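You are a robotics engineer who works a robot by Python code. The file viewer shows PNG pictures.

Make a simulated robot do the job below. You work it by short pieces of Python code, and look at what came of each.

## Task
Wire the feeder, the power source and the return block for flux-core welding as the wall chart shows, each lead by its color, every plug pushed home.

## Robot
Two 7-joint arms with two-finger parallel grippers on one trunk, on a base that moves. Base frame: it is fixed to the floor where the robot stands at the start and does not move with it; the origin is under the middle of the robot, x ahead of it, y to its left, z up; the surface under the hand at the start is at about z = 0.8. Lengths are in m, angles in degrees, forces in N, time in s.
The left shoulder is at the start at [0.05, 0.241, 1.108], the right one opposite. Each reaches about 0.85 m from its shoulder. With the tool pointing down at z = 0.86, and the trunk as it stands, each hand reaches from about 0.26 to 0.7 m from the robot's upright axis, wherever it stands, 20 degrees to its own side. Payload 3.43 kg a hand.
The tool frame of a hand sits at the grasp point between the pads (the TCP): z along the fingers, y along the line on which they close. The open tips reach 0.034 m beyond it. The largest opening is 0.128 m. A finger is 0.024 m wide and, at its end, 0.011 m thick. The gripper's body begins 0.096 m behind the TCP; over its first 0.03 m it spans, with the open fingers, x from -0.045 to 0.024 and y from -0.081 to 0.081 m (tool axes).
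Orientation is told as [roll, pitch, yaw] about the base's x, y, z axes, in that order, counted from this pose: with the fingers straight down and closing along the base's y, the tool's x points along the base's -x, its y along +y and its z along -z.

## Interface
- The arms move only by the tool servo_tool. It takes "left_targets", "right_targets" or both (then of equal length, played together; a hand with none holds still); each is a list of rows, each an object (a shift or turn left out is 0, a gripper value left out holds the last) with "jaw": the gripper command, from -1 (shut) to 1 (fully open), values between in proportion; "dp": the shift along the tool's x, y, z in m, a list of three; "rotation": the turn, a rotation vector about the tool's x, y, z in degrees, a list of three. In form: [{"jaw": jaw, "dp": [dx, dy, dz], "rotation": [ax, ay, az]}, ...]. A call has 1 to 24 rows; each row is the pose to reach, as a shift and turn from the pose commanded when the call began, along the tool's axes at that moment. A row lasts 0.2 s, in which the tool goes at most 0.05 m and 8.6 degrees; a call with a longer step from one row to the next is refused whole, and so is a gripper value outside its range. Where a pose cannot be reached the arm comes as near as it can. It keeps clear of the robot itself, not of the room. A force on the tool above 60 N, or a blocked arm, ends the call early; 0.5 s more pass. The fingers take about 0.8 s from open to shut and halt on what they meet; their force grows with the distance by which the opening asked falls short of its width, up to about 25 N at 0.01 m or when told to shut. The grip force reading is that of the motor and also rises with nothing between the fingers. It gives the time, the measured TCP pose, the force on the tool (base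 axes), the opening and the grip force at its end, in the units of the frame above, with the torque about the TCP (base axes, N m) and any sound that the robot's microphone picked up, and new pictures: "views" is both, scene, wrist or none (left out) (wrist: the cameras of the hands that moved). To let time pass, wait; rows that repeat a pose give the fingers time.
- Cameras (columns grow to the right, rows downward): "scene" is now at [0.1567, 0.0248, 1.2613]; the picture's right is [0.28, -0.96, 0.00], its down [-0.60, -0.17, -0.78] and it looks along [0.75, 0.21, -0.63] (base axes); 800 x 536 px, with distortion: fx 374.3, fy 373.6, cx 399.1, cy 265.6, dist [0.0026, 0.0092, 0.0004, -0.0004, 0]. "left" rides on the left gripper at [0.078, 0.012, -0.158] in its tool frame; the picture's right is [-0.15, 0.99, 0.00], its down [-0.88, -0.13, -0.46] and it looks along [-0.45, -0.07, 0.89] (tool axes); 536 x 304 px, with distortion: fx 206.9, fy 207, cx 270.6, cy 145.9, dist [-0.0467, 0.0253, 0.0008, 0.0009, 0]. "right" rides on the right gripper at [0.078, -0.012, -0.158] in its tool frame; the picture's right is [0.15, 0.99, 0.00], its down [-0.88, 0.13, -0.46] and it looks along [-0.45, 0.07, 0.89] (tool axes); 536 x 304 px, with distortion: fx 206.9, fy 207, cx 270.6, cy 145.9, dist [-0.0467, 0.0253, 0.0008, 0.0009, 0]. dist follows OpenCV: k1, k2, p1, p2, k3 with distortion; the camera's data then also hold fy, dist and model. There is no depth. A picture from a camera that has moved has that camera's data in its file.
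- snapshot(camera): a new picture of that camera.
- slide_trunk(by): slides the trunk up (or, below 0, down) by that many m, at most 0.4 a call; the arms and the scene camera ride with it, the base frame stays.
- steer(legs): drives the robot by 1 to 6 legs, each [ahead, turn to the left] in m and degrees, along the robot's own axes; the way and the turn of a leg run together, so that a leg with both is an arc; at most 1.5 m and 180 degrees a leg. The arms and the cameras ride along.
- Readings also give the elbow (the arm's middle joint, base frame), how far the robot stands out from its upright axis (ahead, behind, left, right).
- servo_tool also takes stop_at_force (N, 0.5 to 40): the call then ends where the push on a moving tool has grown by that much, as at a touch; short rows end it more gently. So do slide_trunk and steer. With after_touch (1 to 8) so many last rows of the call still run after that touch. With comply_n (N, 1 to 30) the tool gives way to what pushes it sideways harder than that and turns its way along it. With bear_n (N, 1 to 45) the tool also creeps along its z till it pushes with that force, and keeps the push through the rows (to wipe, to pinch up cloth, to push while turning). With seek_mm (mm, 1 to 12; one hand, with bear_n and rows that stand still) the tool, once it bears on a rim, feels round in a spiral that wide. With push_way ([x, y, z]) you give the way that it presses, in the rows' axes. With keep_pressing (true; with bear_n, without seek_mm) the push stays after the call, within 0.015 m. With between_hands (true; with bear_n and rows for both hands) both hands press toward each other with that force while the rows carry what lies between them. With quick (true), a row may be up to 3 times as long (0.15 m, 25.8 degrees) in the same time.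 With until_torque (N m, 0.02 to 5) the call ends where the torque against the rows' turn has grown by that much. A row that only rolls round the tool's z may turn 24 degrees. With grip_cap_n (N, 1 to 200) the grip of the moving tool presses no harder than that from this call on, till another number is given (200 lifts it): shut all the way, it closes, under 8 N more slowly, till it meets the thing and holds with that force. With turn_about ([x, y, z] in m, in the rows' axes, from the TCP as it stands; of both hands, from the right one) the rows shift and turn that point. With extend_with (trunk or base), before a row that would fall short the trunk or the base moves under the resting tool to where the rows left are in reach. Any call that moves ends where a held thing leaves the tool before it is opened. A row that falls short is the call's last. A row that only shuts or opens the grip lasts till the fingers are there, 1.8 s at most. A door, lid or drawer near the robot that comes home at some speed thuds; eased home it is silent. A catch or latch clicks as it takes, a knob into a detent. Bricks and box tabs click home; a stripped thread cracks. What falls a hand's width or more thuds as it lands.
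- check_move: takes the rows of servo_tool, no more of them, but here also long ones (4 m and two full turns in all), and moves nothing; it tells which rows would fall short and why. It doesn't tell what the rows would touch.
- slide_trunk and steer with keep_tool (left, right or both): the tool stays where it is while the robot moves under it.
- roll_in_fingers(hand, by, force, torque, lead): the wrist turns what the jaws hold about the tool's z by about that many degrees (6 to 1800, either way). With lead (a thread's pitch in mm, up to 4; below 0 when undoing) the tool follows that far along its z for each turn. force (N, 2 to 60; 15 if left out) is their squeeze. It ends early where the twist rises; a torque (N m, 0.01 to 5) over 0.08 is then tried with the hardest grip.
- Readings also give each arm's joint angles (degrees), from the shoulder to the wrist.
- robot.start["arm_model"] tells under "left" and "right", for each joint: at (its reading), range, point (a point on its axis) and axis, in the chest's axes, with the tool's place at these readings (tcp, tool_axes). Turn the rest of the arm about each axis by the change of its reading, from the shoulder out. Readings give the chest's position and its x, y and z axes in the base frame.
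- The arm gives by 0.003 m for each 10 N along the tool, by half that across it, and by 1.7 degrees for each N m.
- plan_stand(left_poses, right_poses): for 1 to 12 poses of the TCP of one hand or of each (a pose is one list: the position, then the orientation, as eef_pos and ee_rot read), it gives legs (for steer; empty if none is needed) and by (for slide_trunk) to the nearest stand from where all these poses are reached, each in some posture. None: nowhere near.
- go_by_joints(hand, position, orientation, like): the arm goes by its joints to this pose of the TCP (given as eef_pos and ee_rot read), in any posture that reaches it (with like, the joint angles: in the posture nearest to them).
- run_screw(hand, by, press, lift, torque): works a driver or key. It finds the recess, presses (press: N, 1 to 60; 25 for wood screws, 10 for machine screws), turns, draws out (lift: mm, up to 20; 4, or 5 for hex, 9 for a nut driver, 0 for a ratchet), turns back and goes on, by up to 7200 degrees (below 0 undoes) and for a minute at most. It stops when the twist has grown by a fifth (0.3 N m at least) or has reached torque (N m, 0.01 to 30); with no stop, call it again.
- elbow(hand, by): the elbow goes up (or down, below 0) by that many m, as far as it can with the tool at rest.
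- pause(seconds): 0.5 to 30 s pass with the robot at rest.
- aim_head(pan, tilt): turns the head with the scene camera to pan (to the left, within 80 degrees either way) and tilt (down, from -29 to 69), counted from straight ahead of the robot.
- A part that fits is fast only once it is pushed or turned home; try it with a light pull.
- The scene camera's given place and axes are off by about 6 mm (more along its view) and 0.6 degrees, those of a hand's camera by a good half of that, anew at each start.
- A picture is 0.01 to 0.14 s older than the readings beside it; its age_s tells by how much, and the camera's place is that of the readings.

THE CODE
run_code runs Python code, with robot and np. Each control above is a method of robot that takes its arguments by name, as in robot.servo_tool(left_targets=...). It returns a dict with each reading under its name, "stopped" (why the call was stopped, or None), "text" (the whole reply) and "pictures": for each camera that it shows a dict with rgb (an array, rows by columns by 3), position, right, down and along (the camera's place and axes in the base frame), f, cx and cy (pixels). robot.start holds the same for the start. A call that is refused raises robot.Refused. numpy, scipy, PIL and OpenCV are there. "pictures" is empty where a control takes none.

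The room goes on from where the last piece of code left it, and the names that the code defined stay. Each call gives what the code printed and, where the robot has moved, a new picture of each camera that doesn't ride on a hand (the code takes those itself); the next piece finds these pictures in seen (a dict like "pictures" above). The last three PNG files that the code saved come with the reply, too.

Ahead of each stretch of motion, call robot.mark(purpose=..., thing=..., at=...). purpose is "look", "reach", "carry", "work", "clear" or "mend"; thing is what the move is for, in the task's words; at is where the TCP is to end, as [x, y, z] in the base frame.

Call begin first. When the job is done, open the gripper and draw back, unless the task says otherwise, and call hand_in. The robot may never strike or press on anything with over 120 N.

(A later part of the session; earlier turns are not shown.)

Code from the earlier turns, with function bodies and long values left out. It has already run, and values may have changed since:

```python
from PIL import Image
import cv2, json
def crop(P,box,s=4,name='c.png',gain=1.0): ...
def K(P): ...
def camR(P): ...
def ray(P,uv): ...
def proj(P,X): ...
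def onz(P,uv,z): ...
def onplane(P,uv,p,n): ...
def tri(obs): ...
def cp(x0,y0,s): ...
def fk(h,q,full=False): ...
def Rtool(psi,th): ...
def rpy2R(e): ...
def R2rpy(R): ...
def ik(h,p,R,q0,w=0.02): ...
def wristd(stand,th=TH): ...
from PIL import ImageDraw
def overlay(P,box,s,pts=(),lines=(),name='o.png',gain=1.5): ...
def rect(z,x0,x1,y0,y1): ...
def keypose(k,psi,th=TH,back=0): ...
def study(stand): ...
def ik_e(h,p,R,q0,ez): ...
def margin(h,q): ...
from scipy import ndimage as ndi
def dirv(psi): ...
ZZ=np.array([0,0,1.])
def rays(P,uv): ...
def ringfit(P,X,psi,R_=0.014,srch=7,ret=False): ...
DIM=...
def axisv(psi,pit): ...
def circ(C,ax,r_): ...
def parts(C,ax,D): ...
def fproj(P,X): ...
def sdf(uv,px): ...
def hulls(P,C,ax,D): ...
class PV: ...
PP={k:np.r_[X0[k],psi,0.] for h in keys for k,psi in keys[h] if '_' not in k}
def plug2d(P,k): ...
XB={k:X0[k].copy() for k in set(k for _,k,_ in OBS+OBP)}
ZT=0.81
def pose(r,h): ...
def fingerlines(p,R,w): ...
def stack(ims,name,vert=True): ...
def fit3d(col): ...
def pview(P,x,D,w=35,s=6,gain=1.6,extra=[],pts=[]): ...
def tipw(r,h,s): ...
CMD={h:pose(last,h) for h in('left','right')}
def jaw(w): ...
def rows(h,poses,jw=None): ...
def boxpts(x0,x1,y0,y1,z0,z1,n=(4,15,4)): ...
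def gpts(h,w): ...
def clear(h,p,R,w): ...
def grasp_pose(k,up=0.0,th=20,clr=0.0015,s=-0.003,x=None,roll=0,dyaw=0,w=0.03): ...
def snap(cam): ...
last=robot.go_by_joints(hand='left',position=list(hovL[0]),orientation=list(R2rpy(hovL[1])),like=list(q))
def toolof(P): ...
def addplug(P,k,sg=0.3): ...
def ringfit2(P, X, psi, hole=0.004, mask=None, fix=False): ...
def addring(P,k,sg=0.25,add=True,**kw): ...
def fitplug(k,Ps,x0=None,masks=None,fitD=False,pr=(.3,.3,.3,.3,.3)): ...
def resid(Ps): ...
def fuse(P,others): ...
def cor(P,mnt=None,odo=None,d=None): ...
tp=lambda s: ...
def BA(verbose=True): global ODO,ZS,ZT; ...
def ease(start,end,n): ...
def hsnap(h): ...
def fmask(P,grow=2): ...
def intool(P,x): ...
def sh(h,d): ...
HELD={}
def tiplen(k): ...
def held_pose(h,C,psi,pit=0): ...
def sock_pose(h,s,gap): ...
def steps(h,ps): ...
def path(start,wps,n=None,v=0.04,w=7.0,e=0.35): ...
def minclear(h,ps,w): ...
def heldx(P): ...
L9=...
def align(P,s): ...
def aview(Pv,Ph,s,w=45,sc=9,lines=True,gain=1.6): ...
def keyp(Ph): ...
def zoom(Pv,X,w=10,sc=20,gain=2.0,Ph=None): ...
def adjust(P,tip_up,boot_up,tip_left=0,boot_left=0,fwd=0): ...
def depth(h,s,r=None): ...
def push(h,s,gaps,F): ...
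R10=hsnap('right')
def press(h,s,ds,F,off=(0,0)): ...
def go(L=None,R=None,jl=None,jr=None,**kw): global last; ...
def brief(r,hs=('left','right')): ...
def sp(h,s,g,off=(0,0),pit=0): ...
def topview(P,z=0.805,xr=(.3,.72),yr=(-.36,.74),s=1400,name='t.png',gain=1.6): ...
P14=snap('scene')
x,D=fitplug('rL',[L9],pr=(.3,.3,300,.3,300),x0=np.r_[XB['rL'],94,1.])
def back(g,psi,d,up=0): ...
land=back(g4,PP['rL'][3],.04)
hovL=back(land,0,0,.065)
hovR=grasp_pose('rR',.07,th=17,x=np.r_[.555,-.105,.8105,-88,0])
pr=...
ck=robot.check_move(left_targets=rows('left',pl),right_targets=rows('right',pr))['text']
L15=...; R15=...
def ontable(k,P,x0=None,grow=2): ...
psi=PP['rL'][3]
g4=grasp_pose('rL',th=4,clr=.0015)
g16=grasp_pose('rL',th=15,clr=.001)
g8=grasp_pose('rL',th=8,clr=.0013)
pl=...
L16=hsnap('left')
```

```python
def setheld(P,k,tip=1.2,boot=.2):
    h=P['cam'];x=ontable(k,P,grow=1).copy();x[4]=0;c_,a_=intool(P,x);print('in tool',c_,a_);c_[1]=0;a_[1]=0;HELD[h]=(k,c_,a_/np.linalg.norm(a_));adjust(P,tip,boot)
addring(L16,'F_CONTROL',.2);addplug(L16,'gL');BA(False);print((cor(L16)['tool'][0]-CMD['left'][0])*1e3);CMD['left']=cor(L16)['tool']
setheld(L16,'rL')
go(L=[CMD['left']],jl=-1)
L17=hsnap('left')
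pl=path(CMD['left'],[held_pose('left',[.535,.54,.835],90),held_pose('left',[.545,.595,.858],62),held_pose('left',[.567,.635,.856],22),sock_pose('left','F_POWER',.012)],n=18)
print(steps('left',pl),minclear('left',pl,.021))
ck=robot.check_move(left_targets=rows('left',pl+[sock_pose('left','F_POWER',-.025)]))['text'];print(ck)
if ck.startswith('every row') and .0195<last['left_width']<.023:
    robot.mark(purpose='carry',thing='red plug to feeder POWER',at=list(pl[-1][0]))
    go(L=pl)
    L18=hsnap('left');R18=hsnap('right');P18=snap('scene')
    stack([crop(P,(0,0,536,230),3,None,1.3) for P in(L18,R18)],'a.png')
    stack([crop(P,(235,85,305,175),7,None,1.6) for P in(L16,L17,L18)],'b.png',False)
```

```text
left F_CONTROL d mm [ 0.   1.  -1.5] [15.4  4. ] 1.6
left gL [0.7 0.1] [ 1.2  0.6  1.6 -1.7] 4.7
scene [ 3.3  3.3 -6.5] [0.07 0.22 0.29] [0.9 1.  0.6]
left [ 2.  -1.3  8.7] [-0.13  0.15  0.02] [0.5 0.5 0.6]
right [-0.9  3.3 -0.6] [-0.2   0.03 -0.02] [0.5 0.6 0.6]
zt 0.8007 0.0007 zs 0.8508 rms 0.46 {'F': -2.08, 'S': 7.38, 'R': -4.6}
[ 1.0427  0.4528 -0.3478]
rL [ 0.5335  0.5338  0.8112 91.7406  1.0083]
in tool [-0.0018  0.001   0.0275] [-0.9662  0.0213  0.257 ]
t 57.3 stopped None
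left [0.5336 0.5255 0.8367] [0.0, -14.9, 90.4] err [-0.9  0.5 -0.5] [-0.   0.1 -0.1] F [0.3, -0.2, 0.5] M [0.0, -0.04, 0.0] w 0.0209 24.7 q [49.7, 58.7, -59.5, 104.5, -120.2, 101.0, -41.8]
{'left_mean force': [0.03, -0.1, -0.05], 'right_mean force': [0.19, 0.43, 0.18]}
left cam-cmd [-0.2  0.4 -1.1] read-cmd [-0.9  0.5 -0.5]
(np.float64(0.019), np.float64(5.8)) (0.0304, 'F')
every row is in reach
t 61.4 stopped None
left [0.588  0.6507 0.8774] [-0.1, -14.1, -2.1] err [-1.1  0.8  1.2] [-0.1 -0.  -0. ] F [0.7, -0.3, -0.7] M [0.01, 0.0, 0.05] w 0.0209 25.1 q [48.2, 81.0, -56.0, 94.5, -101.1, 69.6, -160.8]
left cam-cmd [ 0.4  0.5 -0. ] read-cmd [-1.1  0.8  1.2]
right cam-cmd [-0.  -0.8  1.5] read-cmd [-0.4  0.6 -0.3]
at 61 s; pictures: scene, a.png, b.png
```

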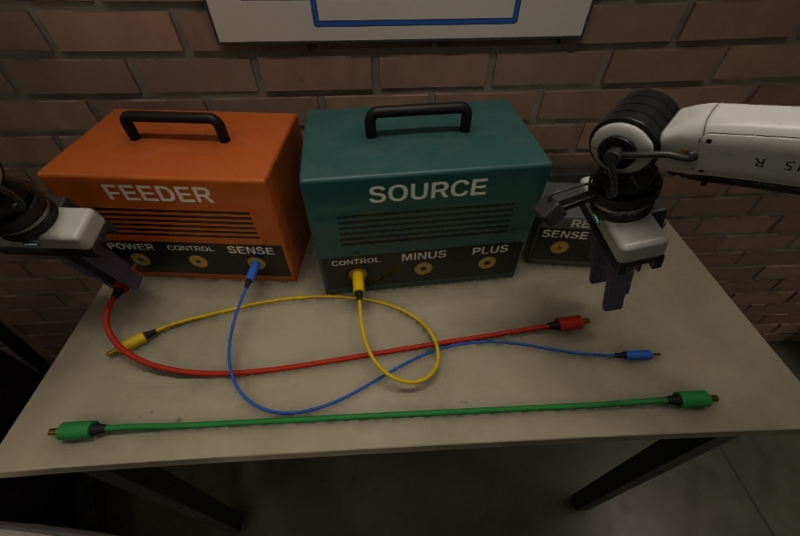

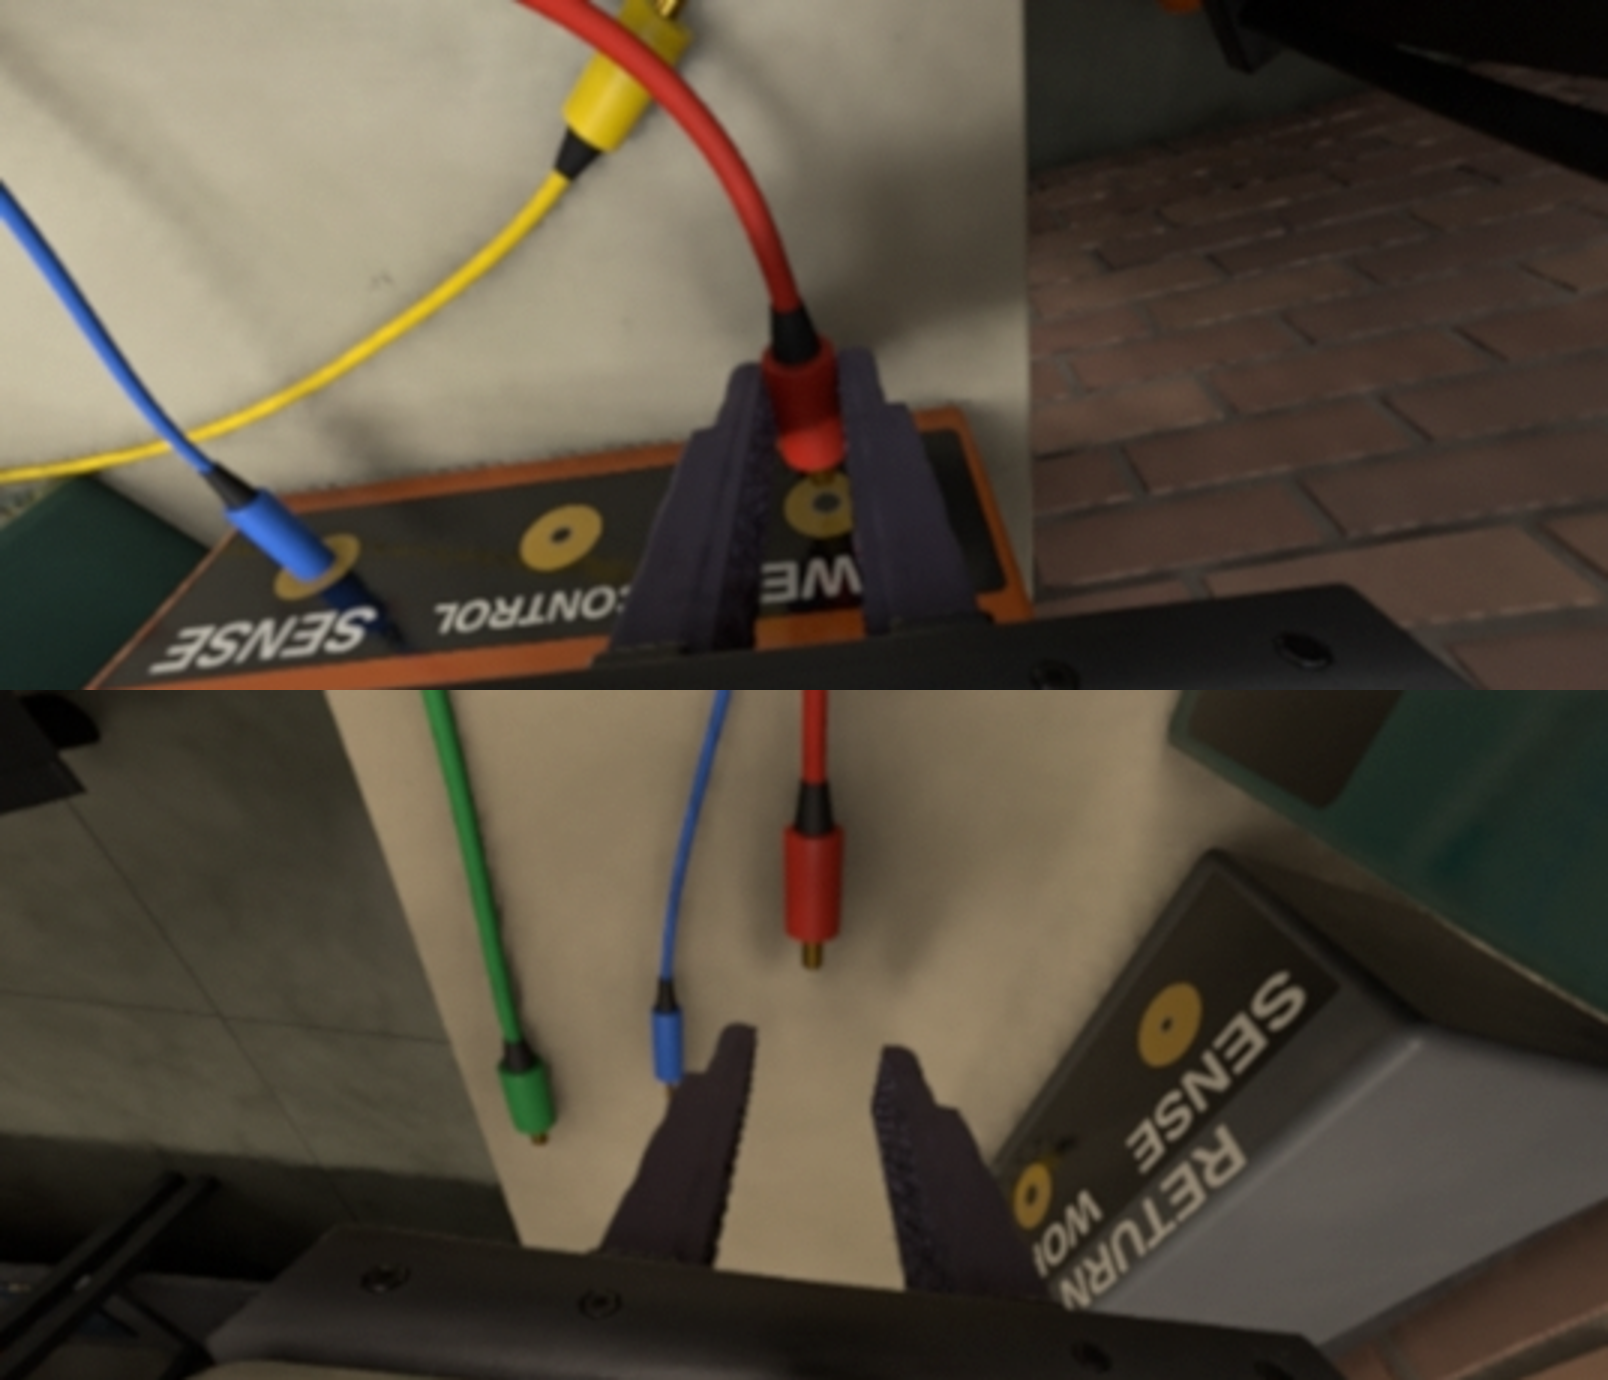

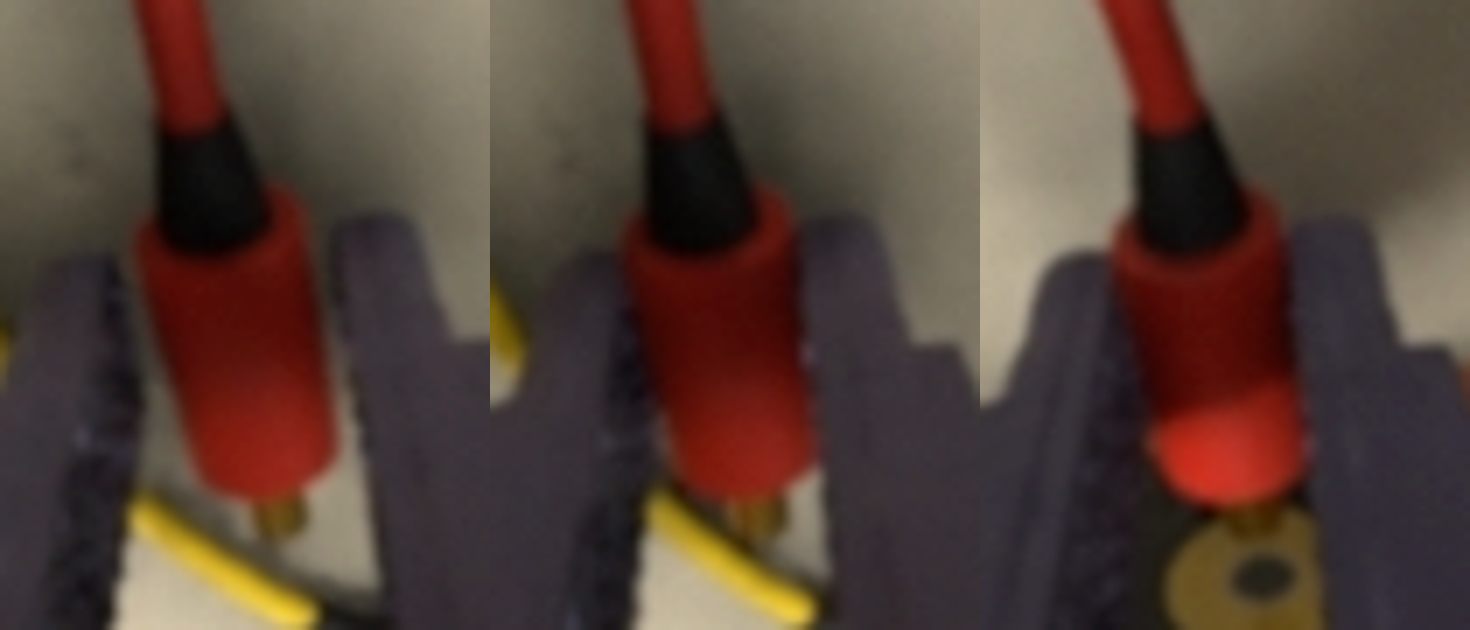

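```python
def pmask(P,grow=3):
    m=~fmask(P,grow);Q=cor(P);x=heldx(P);mm=np.zeros(m.shape,np.uint8)
    for X in parts(x[:3],axisv(*x[3:]),DIM[HELD[P['cam']][0][0]]): cv2.fillConvexPoly(mm,cv2.convexHull(np.round(fproj(Q,X)*16).astype(np.int32)),1,shift=4)
    return ~(m|ndi.binary_dilation(mm>0,iterations=grow))
addring(L18,'F_CONTROL',.15);addring(L18,'F_POWER',.25,mask=pmask(L18),fix=True)
BA(False);align(L18,'F_POWER')
for k in('F_CONTROL','S_MINUS'): addring(P18,k,add=False)
stack([aview(L18,L18,'F_POWER'),aview(P18,L18,'F_POWER',27,15,gain=2.5)],'a.png',False)
stack([zoom(L17,keyp(L17)[0],Ph=L17),zoom(L18,keyp(L18)[0],Ph=L18),zoom(P18,keyp(L18)[0],Ph=L18,gain=3),zoom(P18,keyp(L18)[1],Ph=L18,gain=3)],'b.png',False)
```

```text
left F_CONTROL d mm [0.  0.7 0.4] [15.3  3.8] 3.0
left F_POWER d mm [0.  0.7 0.3] [15.1  4.8] 1.9
scene [ 3.3  3.3 -6.4] [0.07 0.21 0.29] [0.9 1.  0.6]
left [ 1.9 -1.2  8.8] [-0.13  0.16  0.03] [0.5 0.5 0.6]
right [-0.9  3.2 -0.5] [-0.2   0.04 -0.01] [0.5 0.6 0.6]
zt 0.8006 0.0007 zs 0.8507 rms 0.46 {'F': -2.09, 'S': 7.38, 'R': -4.61}
F_POWER gap,left,up mm [12.5  0.2 -0.4] yaw,pitch -0.0 0.1 true-cmd [-0.3  0.   0.2]
scene F_CONTROL d mm [-0.  -0.1 -0.2] [14.9  2.9] 1.4
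scene S_MINUS d mm [-0.   0.1  0.2] [14.9  4.8] 1.0
at 61 s; pictures: a.png, b.png
```

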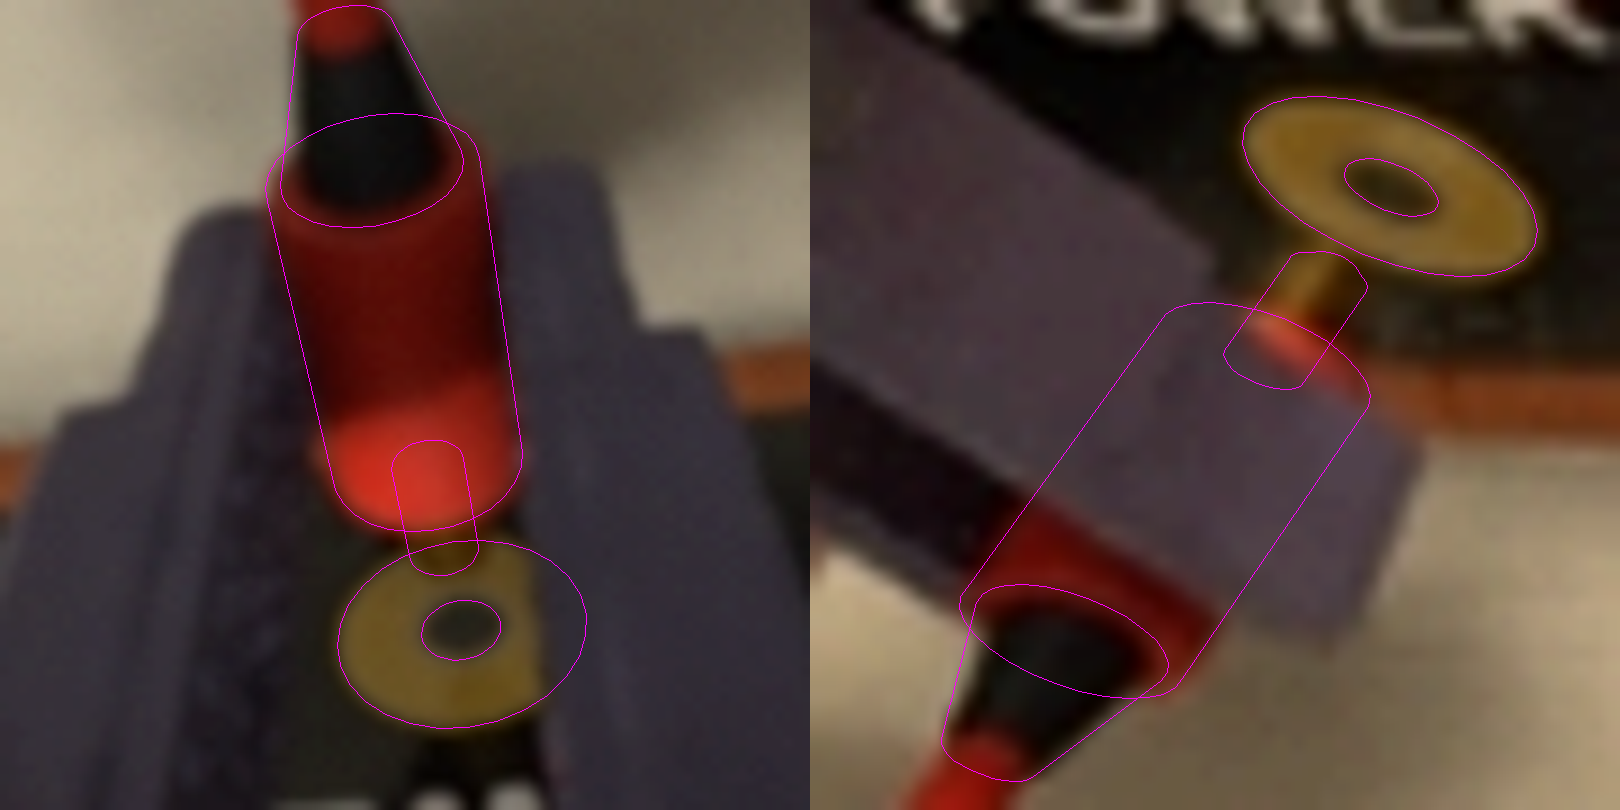

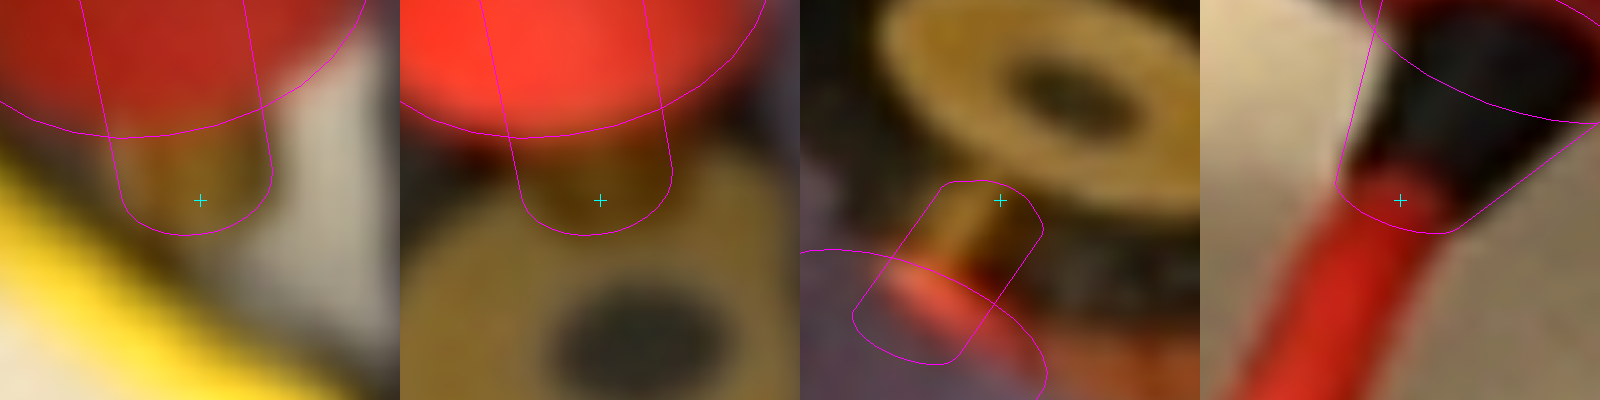

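```python
def seat(h,s,off=(0,0),F=18,end=24.5):
    H=h[0].upper();gs=[g for g in(12.5,15,17.5,20,22,23.5,25,26.5,28,29.5) if g<end-.5]+[end]
    go(**{H:[sp(h,s,g,(off[0],off[1]+np.interp(g,[10,25],[.3,1.2])),np.interp(g,[10,25],[.3,1.3])) for g in gs]},stop_at_force=F);d=depth(h,s);print('depth',d)
    if last['stopped']: CMD[h]=sp(h,s,d[0],(off[0],off[1]+.6),.7)
    return d,last.get('heard')
def tug(h,s,d0,off=(0,0)):
    H=h[0].upper();go(**{H:([] if last['stopped'] else [sp(h,s,d0+3,(off[0],off[1]+.5),.6)])+[sp(h,s,d0-.5,off,.1)]+[sp(h,s,d0-2,off)]*3});d=depth(h,s);print('after pull',d);return d
def insert(h,s,off=(0,0),**kw):
    H=h[0].upper()
    go(**{H:[sp(h,s,g,(off[0],off[1]+.03*max(g,0)),.03*max(g,0)) for g in(-8,-4.5,-2,0,2,4,6,8,10)]},stop_at_force=9);d=depth(h,s);print('depth',d)
    if last['stopped']: CMD[h]=sp(h,s,d[0],off);return False
    if d[0]<4.5: return False
    d,snd=seat(h,s,off,**kw)
    if snd and d[0]>14.5: tug(h,s,d[0],off);return True
    return False
CMD['left']=cor(L18)['tool']
robot.mark(purpose='work',thing='red plug into feeder POWER',at=list(sp('left','F_POWER',16)[0]))
ok=insert('left','F_POWER',(.1,.2));print(ok)
L19=hsnap('left');P19=snap('scene')
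stack([aview(L19,L19,'F_POWER',lines=False),aview(P19,L19,'F_POWER',27,15,gain=2.5,lines=False)],'a.png',False)
topview(P19,name='b.png')
```

```text
t 63.5 stopped None
left [0.6077 0.6487 0.8772] [-0.2, -13.9, -2.2] err [-3.4 -0.6  0.8] [-0.2  0.5 -0.2] F [-4.5, -0.8, 0.1] M [-0.06, 0.01, 0.03] w 0.0209 24.7 q [50.3, 76.6, -55.4, 89.3, -102.5, 72.3, -162.7]
depth [ 6.4 -0.8  1. ]
t 65.3 stopped None
left [0.6177 0.6492 0.8774] [-0.2, -14.2, -2.1] err [-7.5  0.4  0.9] [-0.2  1.1 -0.1] F [-18.7, -2.0, 3.8] M [-0.07, 0.3, -0.03] w 0.0206 25.0 q [51.0, 74.8, -55.2, 87.2, -103.2, 72.9, -163.5]
{'heard': 'snap'}
depth [16.5  0.1  1.4]
t 66.3 stopped None
left [0.6175 0.6491 0.8772] [-0.1, -14.4, -2.0] err [ 1.8 -0.   0.9] [-0.1 -0.3  0.1] F [2.3, -0.6, 0.5] M [0.01, -0.1, 0.05] w 0.0206 25.1 q [50.6, 75.5, -55.2, 88.1, -103.1, 72.3, -163.0]
{'left_mean force': [1.08, -0.4, 0.92], 'right_mean force': [-0.47, -0.59, -0.01]}
after pull [16.4  0.1  1.4]
True
left cam-cmd [ 1.4 -0.5  0.3] read-cmd [ 1.8 -0.   0.9]
at 66 s; pictures: scene, a.png, b.png
```

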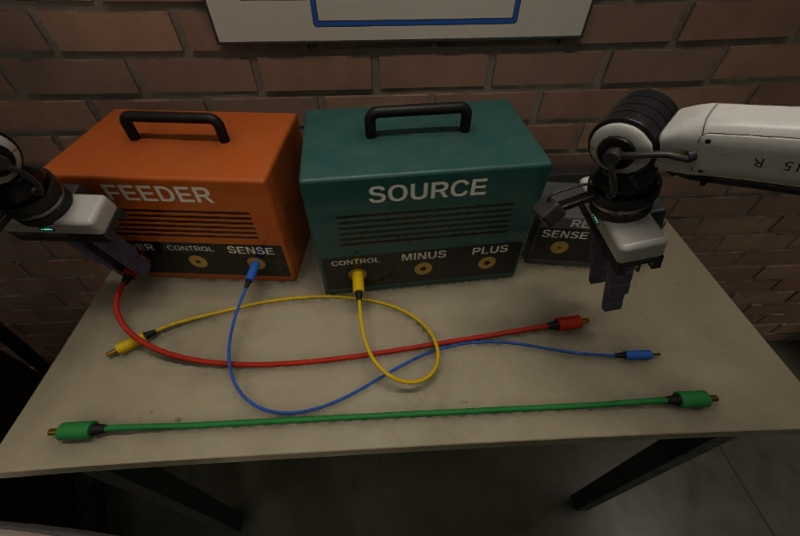

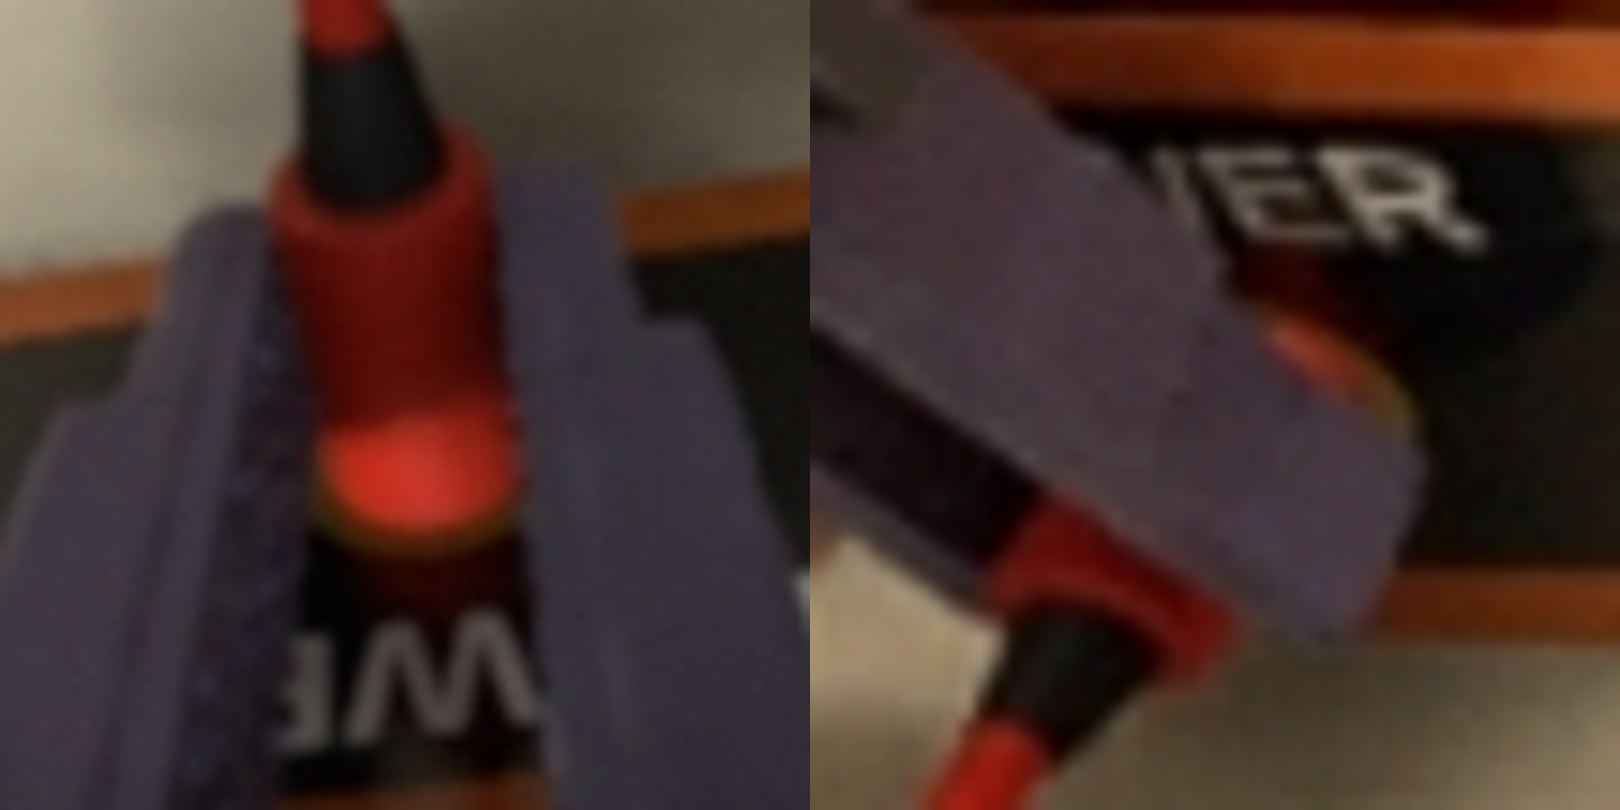

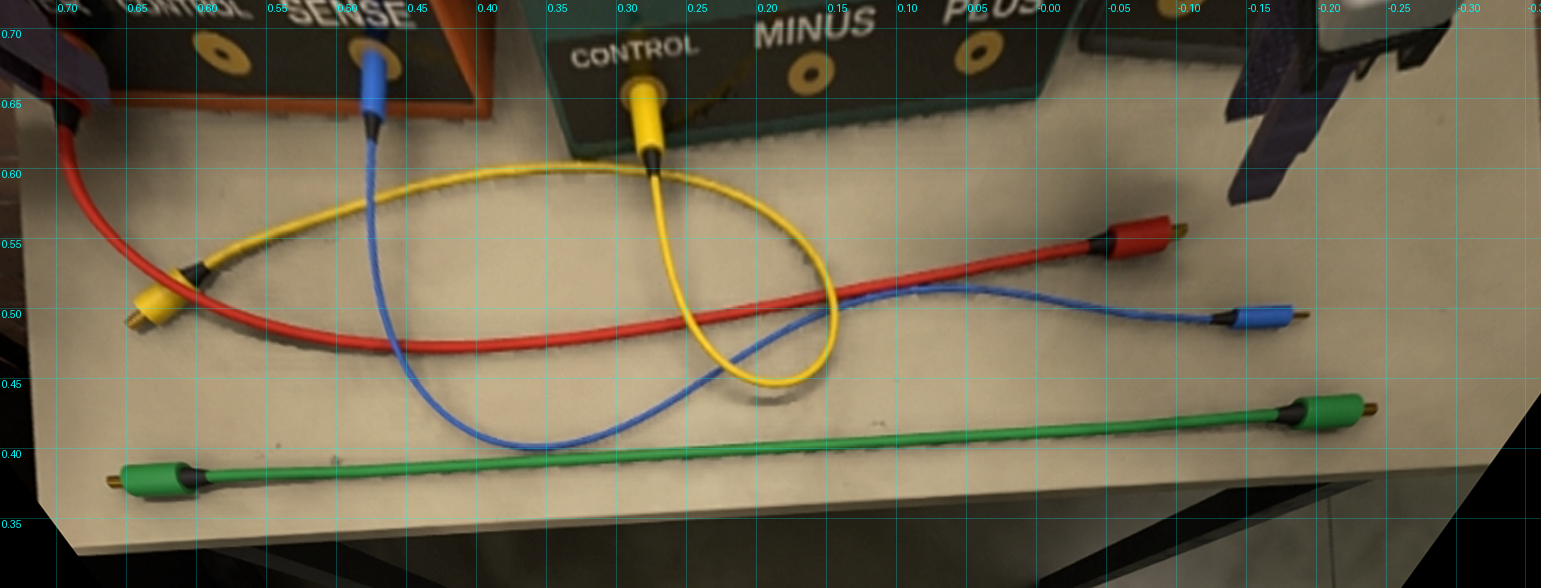

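```python
def colmask(P,col,grow=2):
    v=P['rgb'].astype(float);r_,g_,b_=v[...,0],v[...,1],v[...,2]
    m={'r':(r_>1.7*g_)&(r_>35),'y':(g_>1.9*b_)&(r_>g_)&(r_<1.6*g_)&(g_>35),'b':(b_>1.3*r_)&(b_>35),'g':(g_>1.3*r_)&(g_>1.3*b_)&(g_>25)}[col]
    return ndi.binary_dilation(m,iterations=grow) if grow else m
x0=np.r_[.503,.618,ZT+.0085,128,1]
for _ in range(2): x0,D=fitplug('yL',[L18,P18,P19],x0=x0,masks=[~colmask(P,'r') for P in(L18,P18,P19)],pr=(.3,.3,300,.3,300))
print(x0);PP['yL']=x0
for dy in(0,-8,-15,-22):
    g=grasp_pose('yL',th=15,clr=.0005,dyaw=dy)
    print(dy,[min(clear('left',*back(g,x0[3]-3,d),.034).values()) for d in(0,.02,.04,.05)])
stack([topview(P,.806,(.45,.62),(.52,.68),4000,None,g_) for P,g_ in((L19,1.3),(P19,1.8))],'a.png',False)
```

```text
[  0.5066   0.617    0.8091 128.011    1.0258]
0 [(0.016, 'F'), (0.004, 'F'), (-0.0081, 'F'), (-0.0141, 'F')]
-8 [(0.0338, 'F'), (0.0217, 'F'), (0.0097, 'F'), (0.0036, 'F')]
-15 [(0.0437, 'F'), (0.0317, 'F'), (0.0196, 'F'), (0.0136, 'F')]
-22 [(0.0489, 'F'), (0.0368, 'F'), (0.0248, 'F'), (0.0187, 'F')]
at 66 s; pictures: a.png
```

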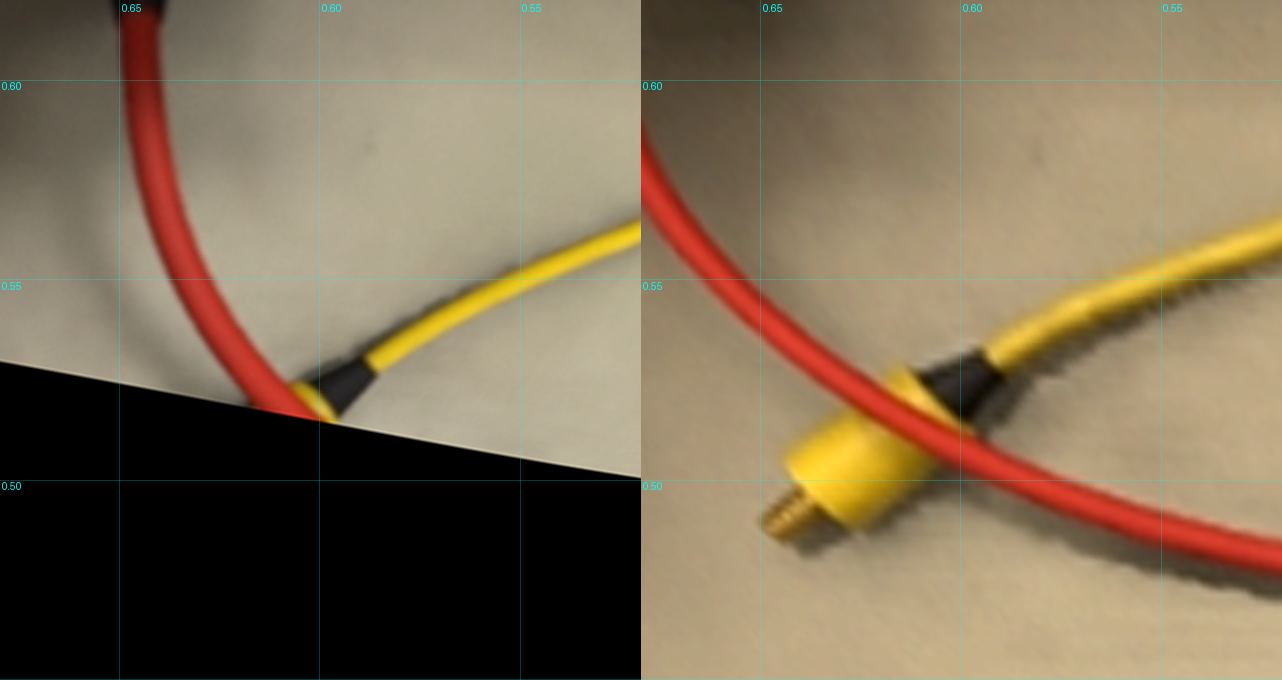

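```python
psi=PP['yL'][3]
robot.mark(purpose='clear',thing='red plug',at=list(sh('left',[-.015,0,.045])[0]))
go(L=[sp('left','F_POWER',15.5,(.1,.6))],jl=jaw(.033))
hovL=back(grasp_pose('yL',th=15,clr=.001,dyaw=-11),psi-2,.038,.06)
pl=path(CMD['left'],[sh('left',[-.015,0,.04]),(np.array([.535,.615,.94]),Rtool(35,15)),(np.array([.525,.59,.925]),Rtool(85,15)),hovL],n=22)
print(steps('left',pl),minclear('left',pl,.033))
ck=robot.check_move(left_targets=rows('left',pl))['text'];print(ck)
if ck.startswith('every row'):
    robot.mark(purpose='reach',thing='yellow lead, left plug',at=list(pl[-1][0]))
    go(L=pl)
    L20=hsnap('left');P20=snap('scene')
    crop(L20,(0,0,536,230),3,'a.png',1.3)
```

```text
t 67.1 stopped None
left [0.6175 0.6492 0.8771] [0.0, -14.0, -2.0] err [0.8 0.1 0.4] [0.  0.1 0.1] F [-0.1, 0.1, -0.1] M [0.0, 0.02, -0.03] w 0.0327 0.0 q [50.9, 75.1, -55.1, 87.6, -103.1, 73.0, -163.3]
(np.float64(0.025), np.float64(6.2)) (0.0131, 'F')
every row is in reach
t 71.8 stopped None
left [0.5346 0.5761 0.8988] [0.3, -15.2, 116.9] err [ 0.9 -0.6  1.3] [ 0.   0.3 -0. ] F [-0.2, 0.9, 0.2] M [-0.01, 0.01, 0.01] w 0.0327 0.0 q [58.0, 64.0, -58.1, 98.9, -109.2, 108.4, -25.5]
left cam-cmd [ 1.2 -0.1  1.4] read-cmd [ 0.9 -0.6  1.3]
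at 72 s; pictures: scene, a.png
```

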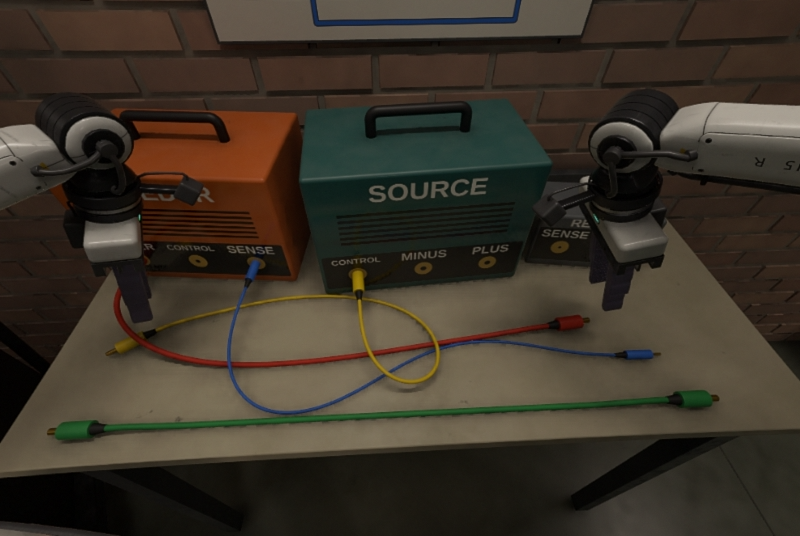

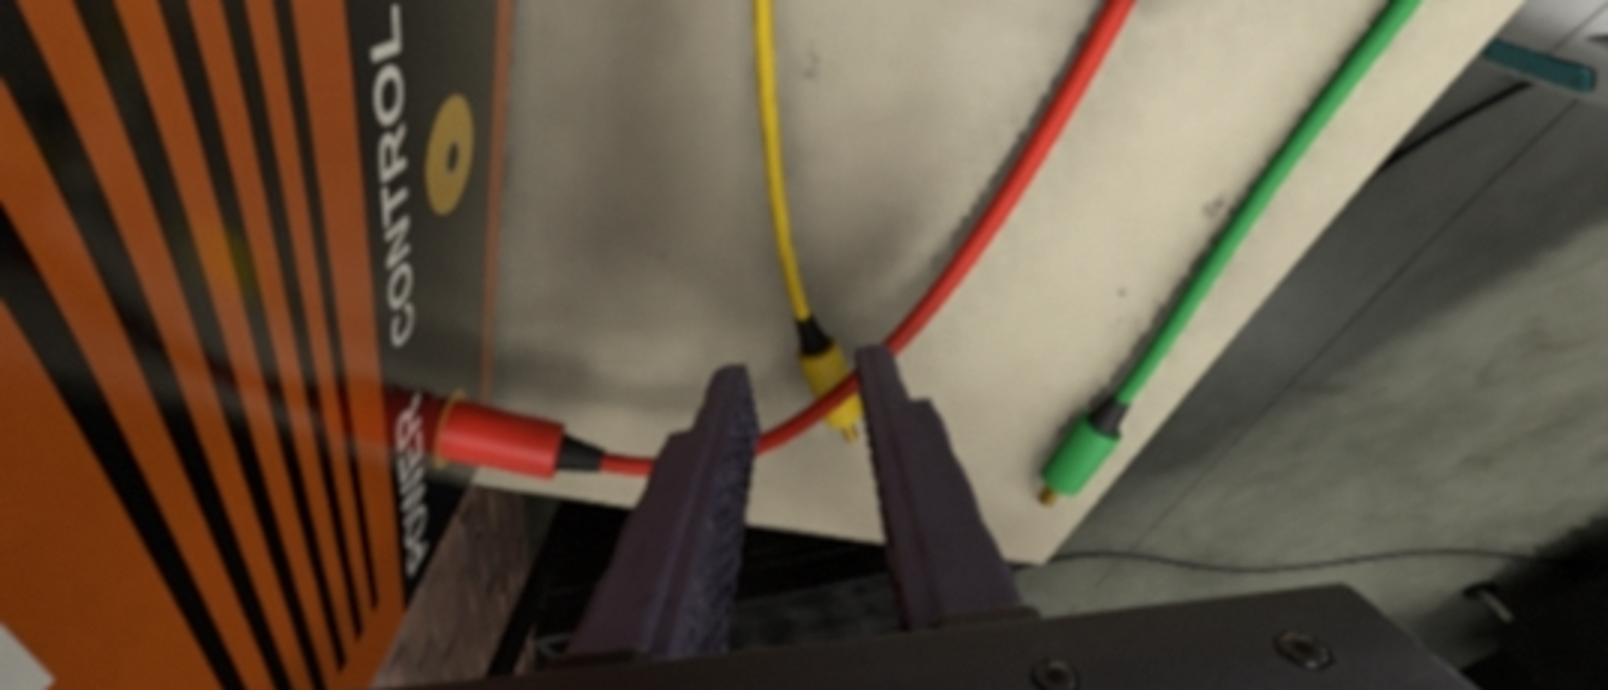

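```python
addring(L20,'F_CONTROL',.25);addplug(L20,'gL');BA(False);print((cor(L20)['tool'][0]-CMD['left'][0])*1e3);CMD['left']=cor(L20)['tool']
x0,D=fitplug('yL',[L18,P18,L20],masks=[~colmask(L18,'r'),~colmask(P18,'r'),~colmask(L20,'r')&fmask(L20)],pr=(.3,.3,300,.3,300));print(x0);PP['yL']=x0;psi=x0[3]
G=lambda d,up,dy,clr=.0018:back(grasp_pose('yL',th=15,clr=clr,dyaw=dy),psi-2,d,up)
pl=[G(.038,u,-11) for u in(.05,.032,.014,.004)]+[G(.036,0,-11),G(.028,0,-9),G(.017,0,-6),G(.007,0,-3),G(.002,0,-1.5,.0012),G(0,0,-1,.0006)]
print(minclear('left',pl,.033))
go(L=pl)
L21=hsnap('left');crop(L21,(0,0,536,230),3,'a.png',1.3)
```

```text
left F_CONTROL d mm [ 0.1  1.6 -1.2] [15.2  3.5] 2.6
left gL [-0.4  0.3] [-0.4  0.8 -0.6 -0.9] 4.5
scene [ 3.3  3.4 -6.5] [0.08 0.21 0.28] [0.9 1.  0.6]
left [ 1.9 -1.3  8.6] [-0.13  0.17  0.02] [0.4 0.5 0.5]
right [-0.9  3.2 -0.6] [-0.2   0.04 -0.02] [0.5 0.6 0.6]
zt 0.8007 0.0007 zs 0.8508 rms 0.46 {'F': -2.08, 'S': 7.39, 'R': -4.6}
[ 0.9244 -1.1178  1.1132]
[  0.5064   0.617    0.8091 127.6859   1.0188]
(0.0181, 'F')
t 74.1 stopped None
left [0.5136 0.6088 0.8374] [-0.4, -14.7, 126.8] err [0.9 0.2 0.2] [-0.  -0.5  0. ] F [2.8, -0.5, 0.0] M [0.04, 0.01, -0.05] w 0.0327 0.1 q [49.1, 68.7, -59.3, 97.2, -110.1, 97.7, -19.6]
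left cam-cmd [ 0.6  1.7 -1.4] read-cmd [0.9 0.2 0.2]
at 74 s; pictures: scene, a.png
```

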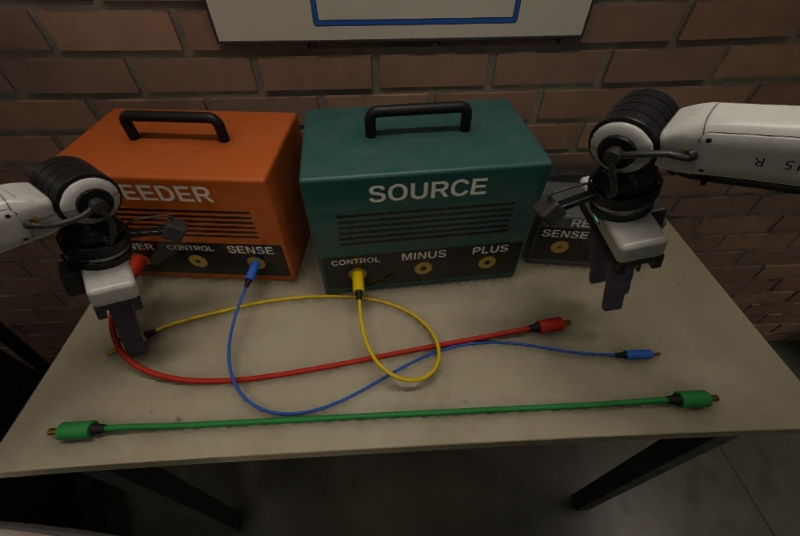

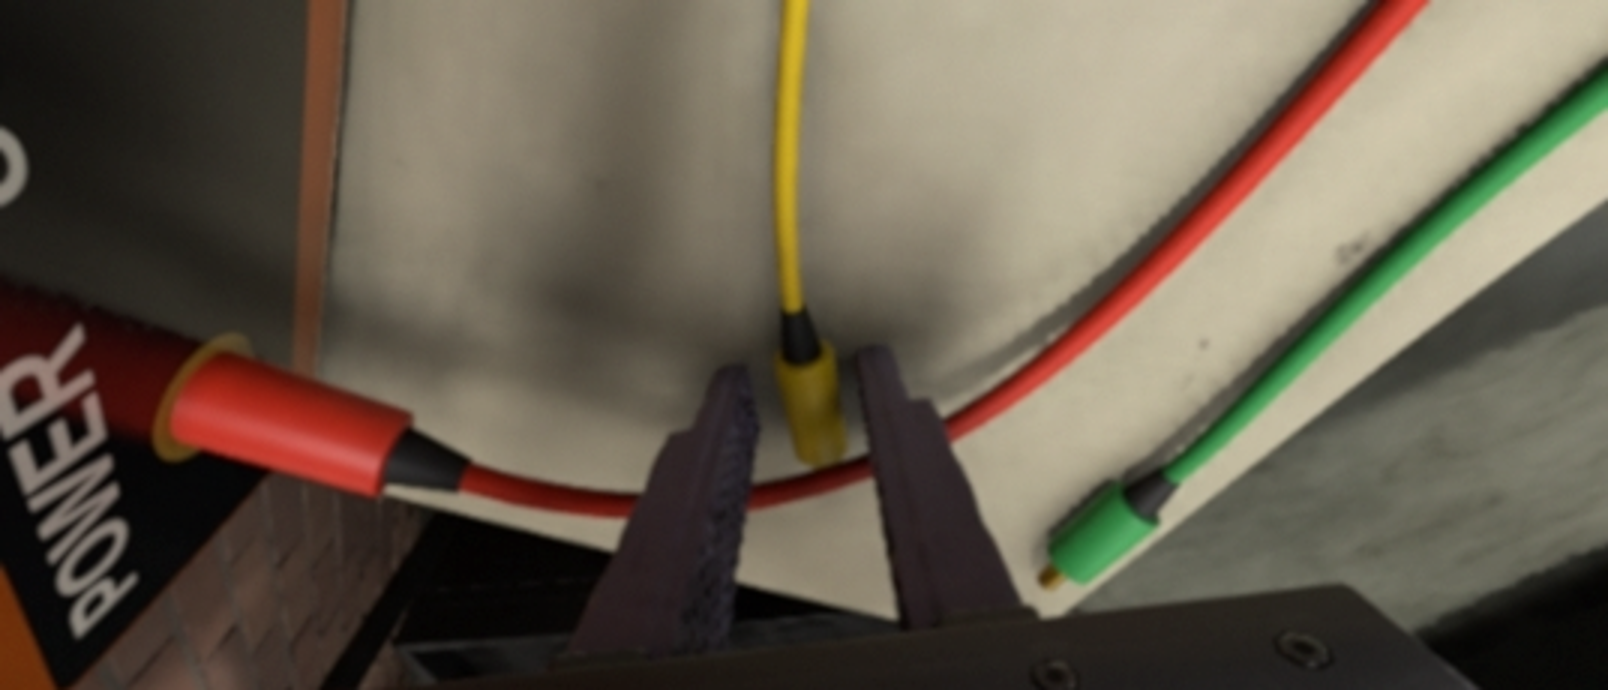

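```python
addplug(L21,'gL');BA(False);print((cor(L21)['tool'][0]-CMD['left'][0])*1e3);CMD['left']=cor(L21)['tool']
def setheld(P,k,tip=1.2,boot=.2,mask=None):
    h=P['cam'];x=PP[k].copy();x[2]=ZT+DIM[k[0]][0];x[4]=1.0;m=fmask(P,1)
    if mask is not None: m&=mask
    for _ in range(2): x,D=fitplug(k,[P],x0=x,masks=[m],pr=(.3,.3,300,.3,300))
    print(k,x,'was',PP[k]);PP[k]=x.copy();x[4]=0;c_,a_=intool(P,x);print('in tool',c_,a_);c_[1]=0;a_[1]=0;HELD[h]=(k,c_,a_/np.linalg.norm(a_));adjust(P,tip,boot)
setheld(L21,'yL',mask=~colmask(L21,'r',2))
go(L=[CMD['left']],jl=-1)
L22=hsnap('left')
pl=path(CMD['left'],[held_pose('left',[.515,.604,.8115],122),held_pose('left',[.532,.572,.816],100),held_pose('left',[.545,.552,.845],70),held_pose('left',[.562,.549,.855],25),sock_pose('left','F_CONTROL',.012)],n=23)
print(steps('left',pl),minclear('left',pl,.017))
ck=robot.check_move(left_targets=rows('left',pl+[sock_pose('left','F_CONTROL',-.025)]))['text'];print(ck)
if ck.startswith('every row') and .016<last['left_width']<.018:
    robot.mark(purpose='carry',thing='yellow plug to feeder CONTROL',at=list(pl[-1][0]))
    go(L=pl)
    L23=hsnap('left');P23=snap('scene')
    crop(L23,(0,0,536,230),3,'a.png',1.3)
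    stack([crop(P,(235,85,305,175),7,None,1.6) for P in(L21,L22,L23)],'b.png',False)
```

```text
left gL [0.8 0.2] [ 1.3  0.8 -0.8 -1.6] 5.2
scene [ 3.3  3.4 -6.5] [0.08 0.21 0.28] [0.9 1.  0.6]
left [ 1.9 -1.3  8.6] [-0.13  0.16  0.02] [0.4 0.5 0.5]
right [-0.9  3.3 -0.6] [-0.2   0.04 -0.02] [0.5 0.6 0.6]
zt 0.8007 0.0007 zs 0.8509 rms 0.46 {'F': -2.08, 'S': 7.39, 'R': -4.6}
[ 0.9745  0.9382 -0.6515]
yL [  0.5061   0.6169   0.8092 127.2236   0.9954] was [  0.5064   0.617    0.8091 127.6859   1.0188]
in tool [-0.003   0.0018  0.0291] [-0.9666  0.0086  0.2563]
t 75.1 stopped None
left [0.5119 0.6104 0.8361] [-0.1, -15.2, 126.8] err [-1.8  0.8 -0.4] [0.2 0.3 0. ] F [0.5, -0.3, 0.3] M [0.01, -0.02, 0.0] w 0.0167 25.1 q [49.1, 68.8, -59.3, 97.3, -109.9, 97.9, -19.6]
{'left_mean force': [1.21, -0.19, 0.21], 'right_mean force': [-0.01, 0.05, 0.26]}
left cam-cmd [-2.   1.6 -1.2] read-cmd [-1.8  0.8 -0.4]
(np.float64(0.014), np.float64(6.0)) (0.0202, 'F')
every row is in reach
t 80.0 stopped None
left [0.582  0.5508 0.877 ] [-0.1, -13.7, -2.1] err [-1.8  0.6 -0.6] [-0.1  0.3 -0. ] F [0.0, 0.3, -0.4] M [0.03, 0.01, -0.01] w 0.0167 24.9 q [55.5, 73.7, -62.5, 105.5, -108.6, 75.8, -142.9]
left cam-cmd [-2.1 -0.6 -0.5] read-cmd [-1.8  0.6 -0.6]
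at 80 s; pictures: scene, a.png, b.png
```

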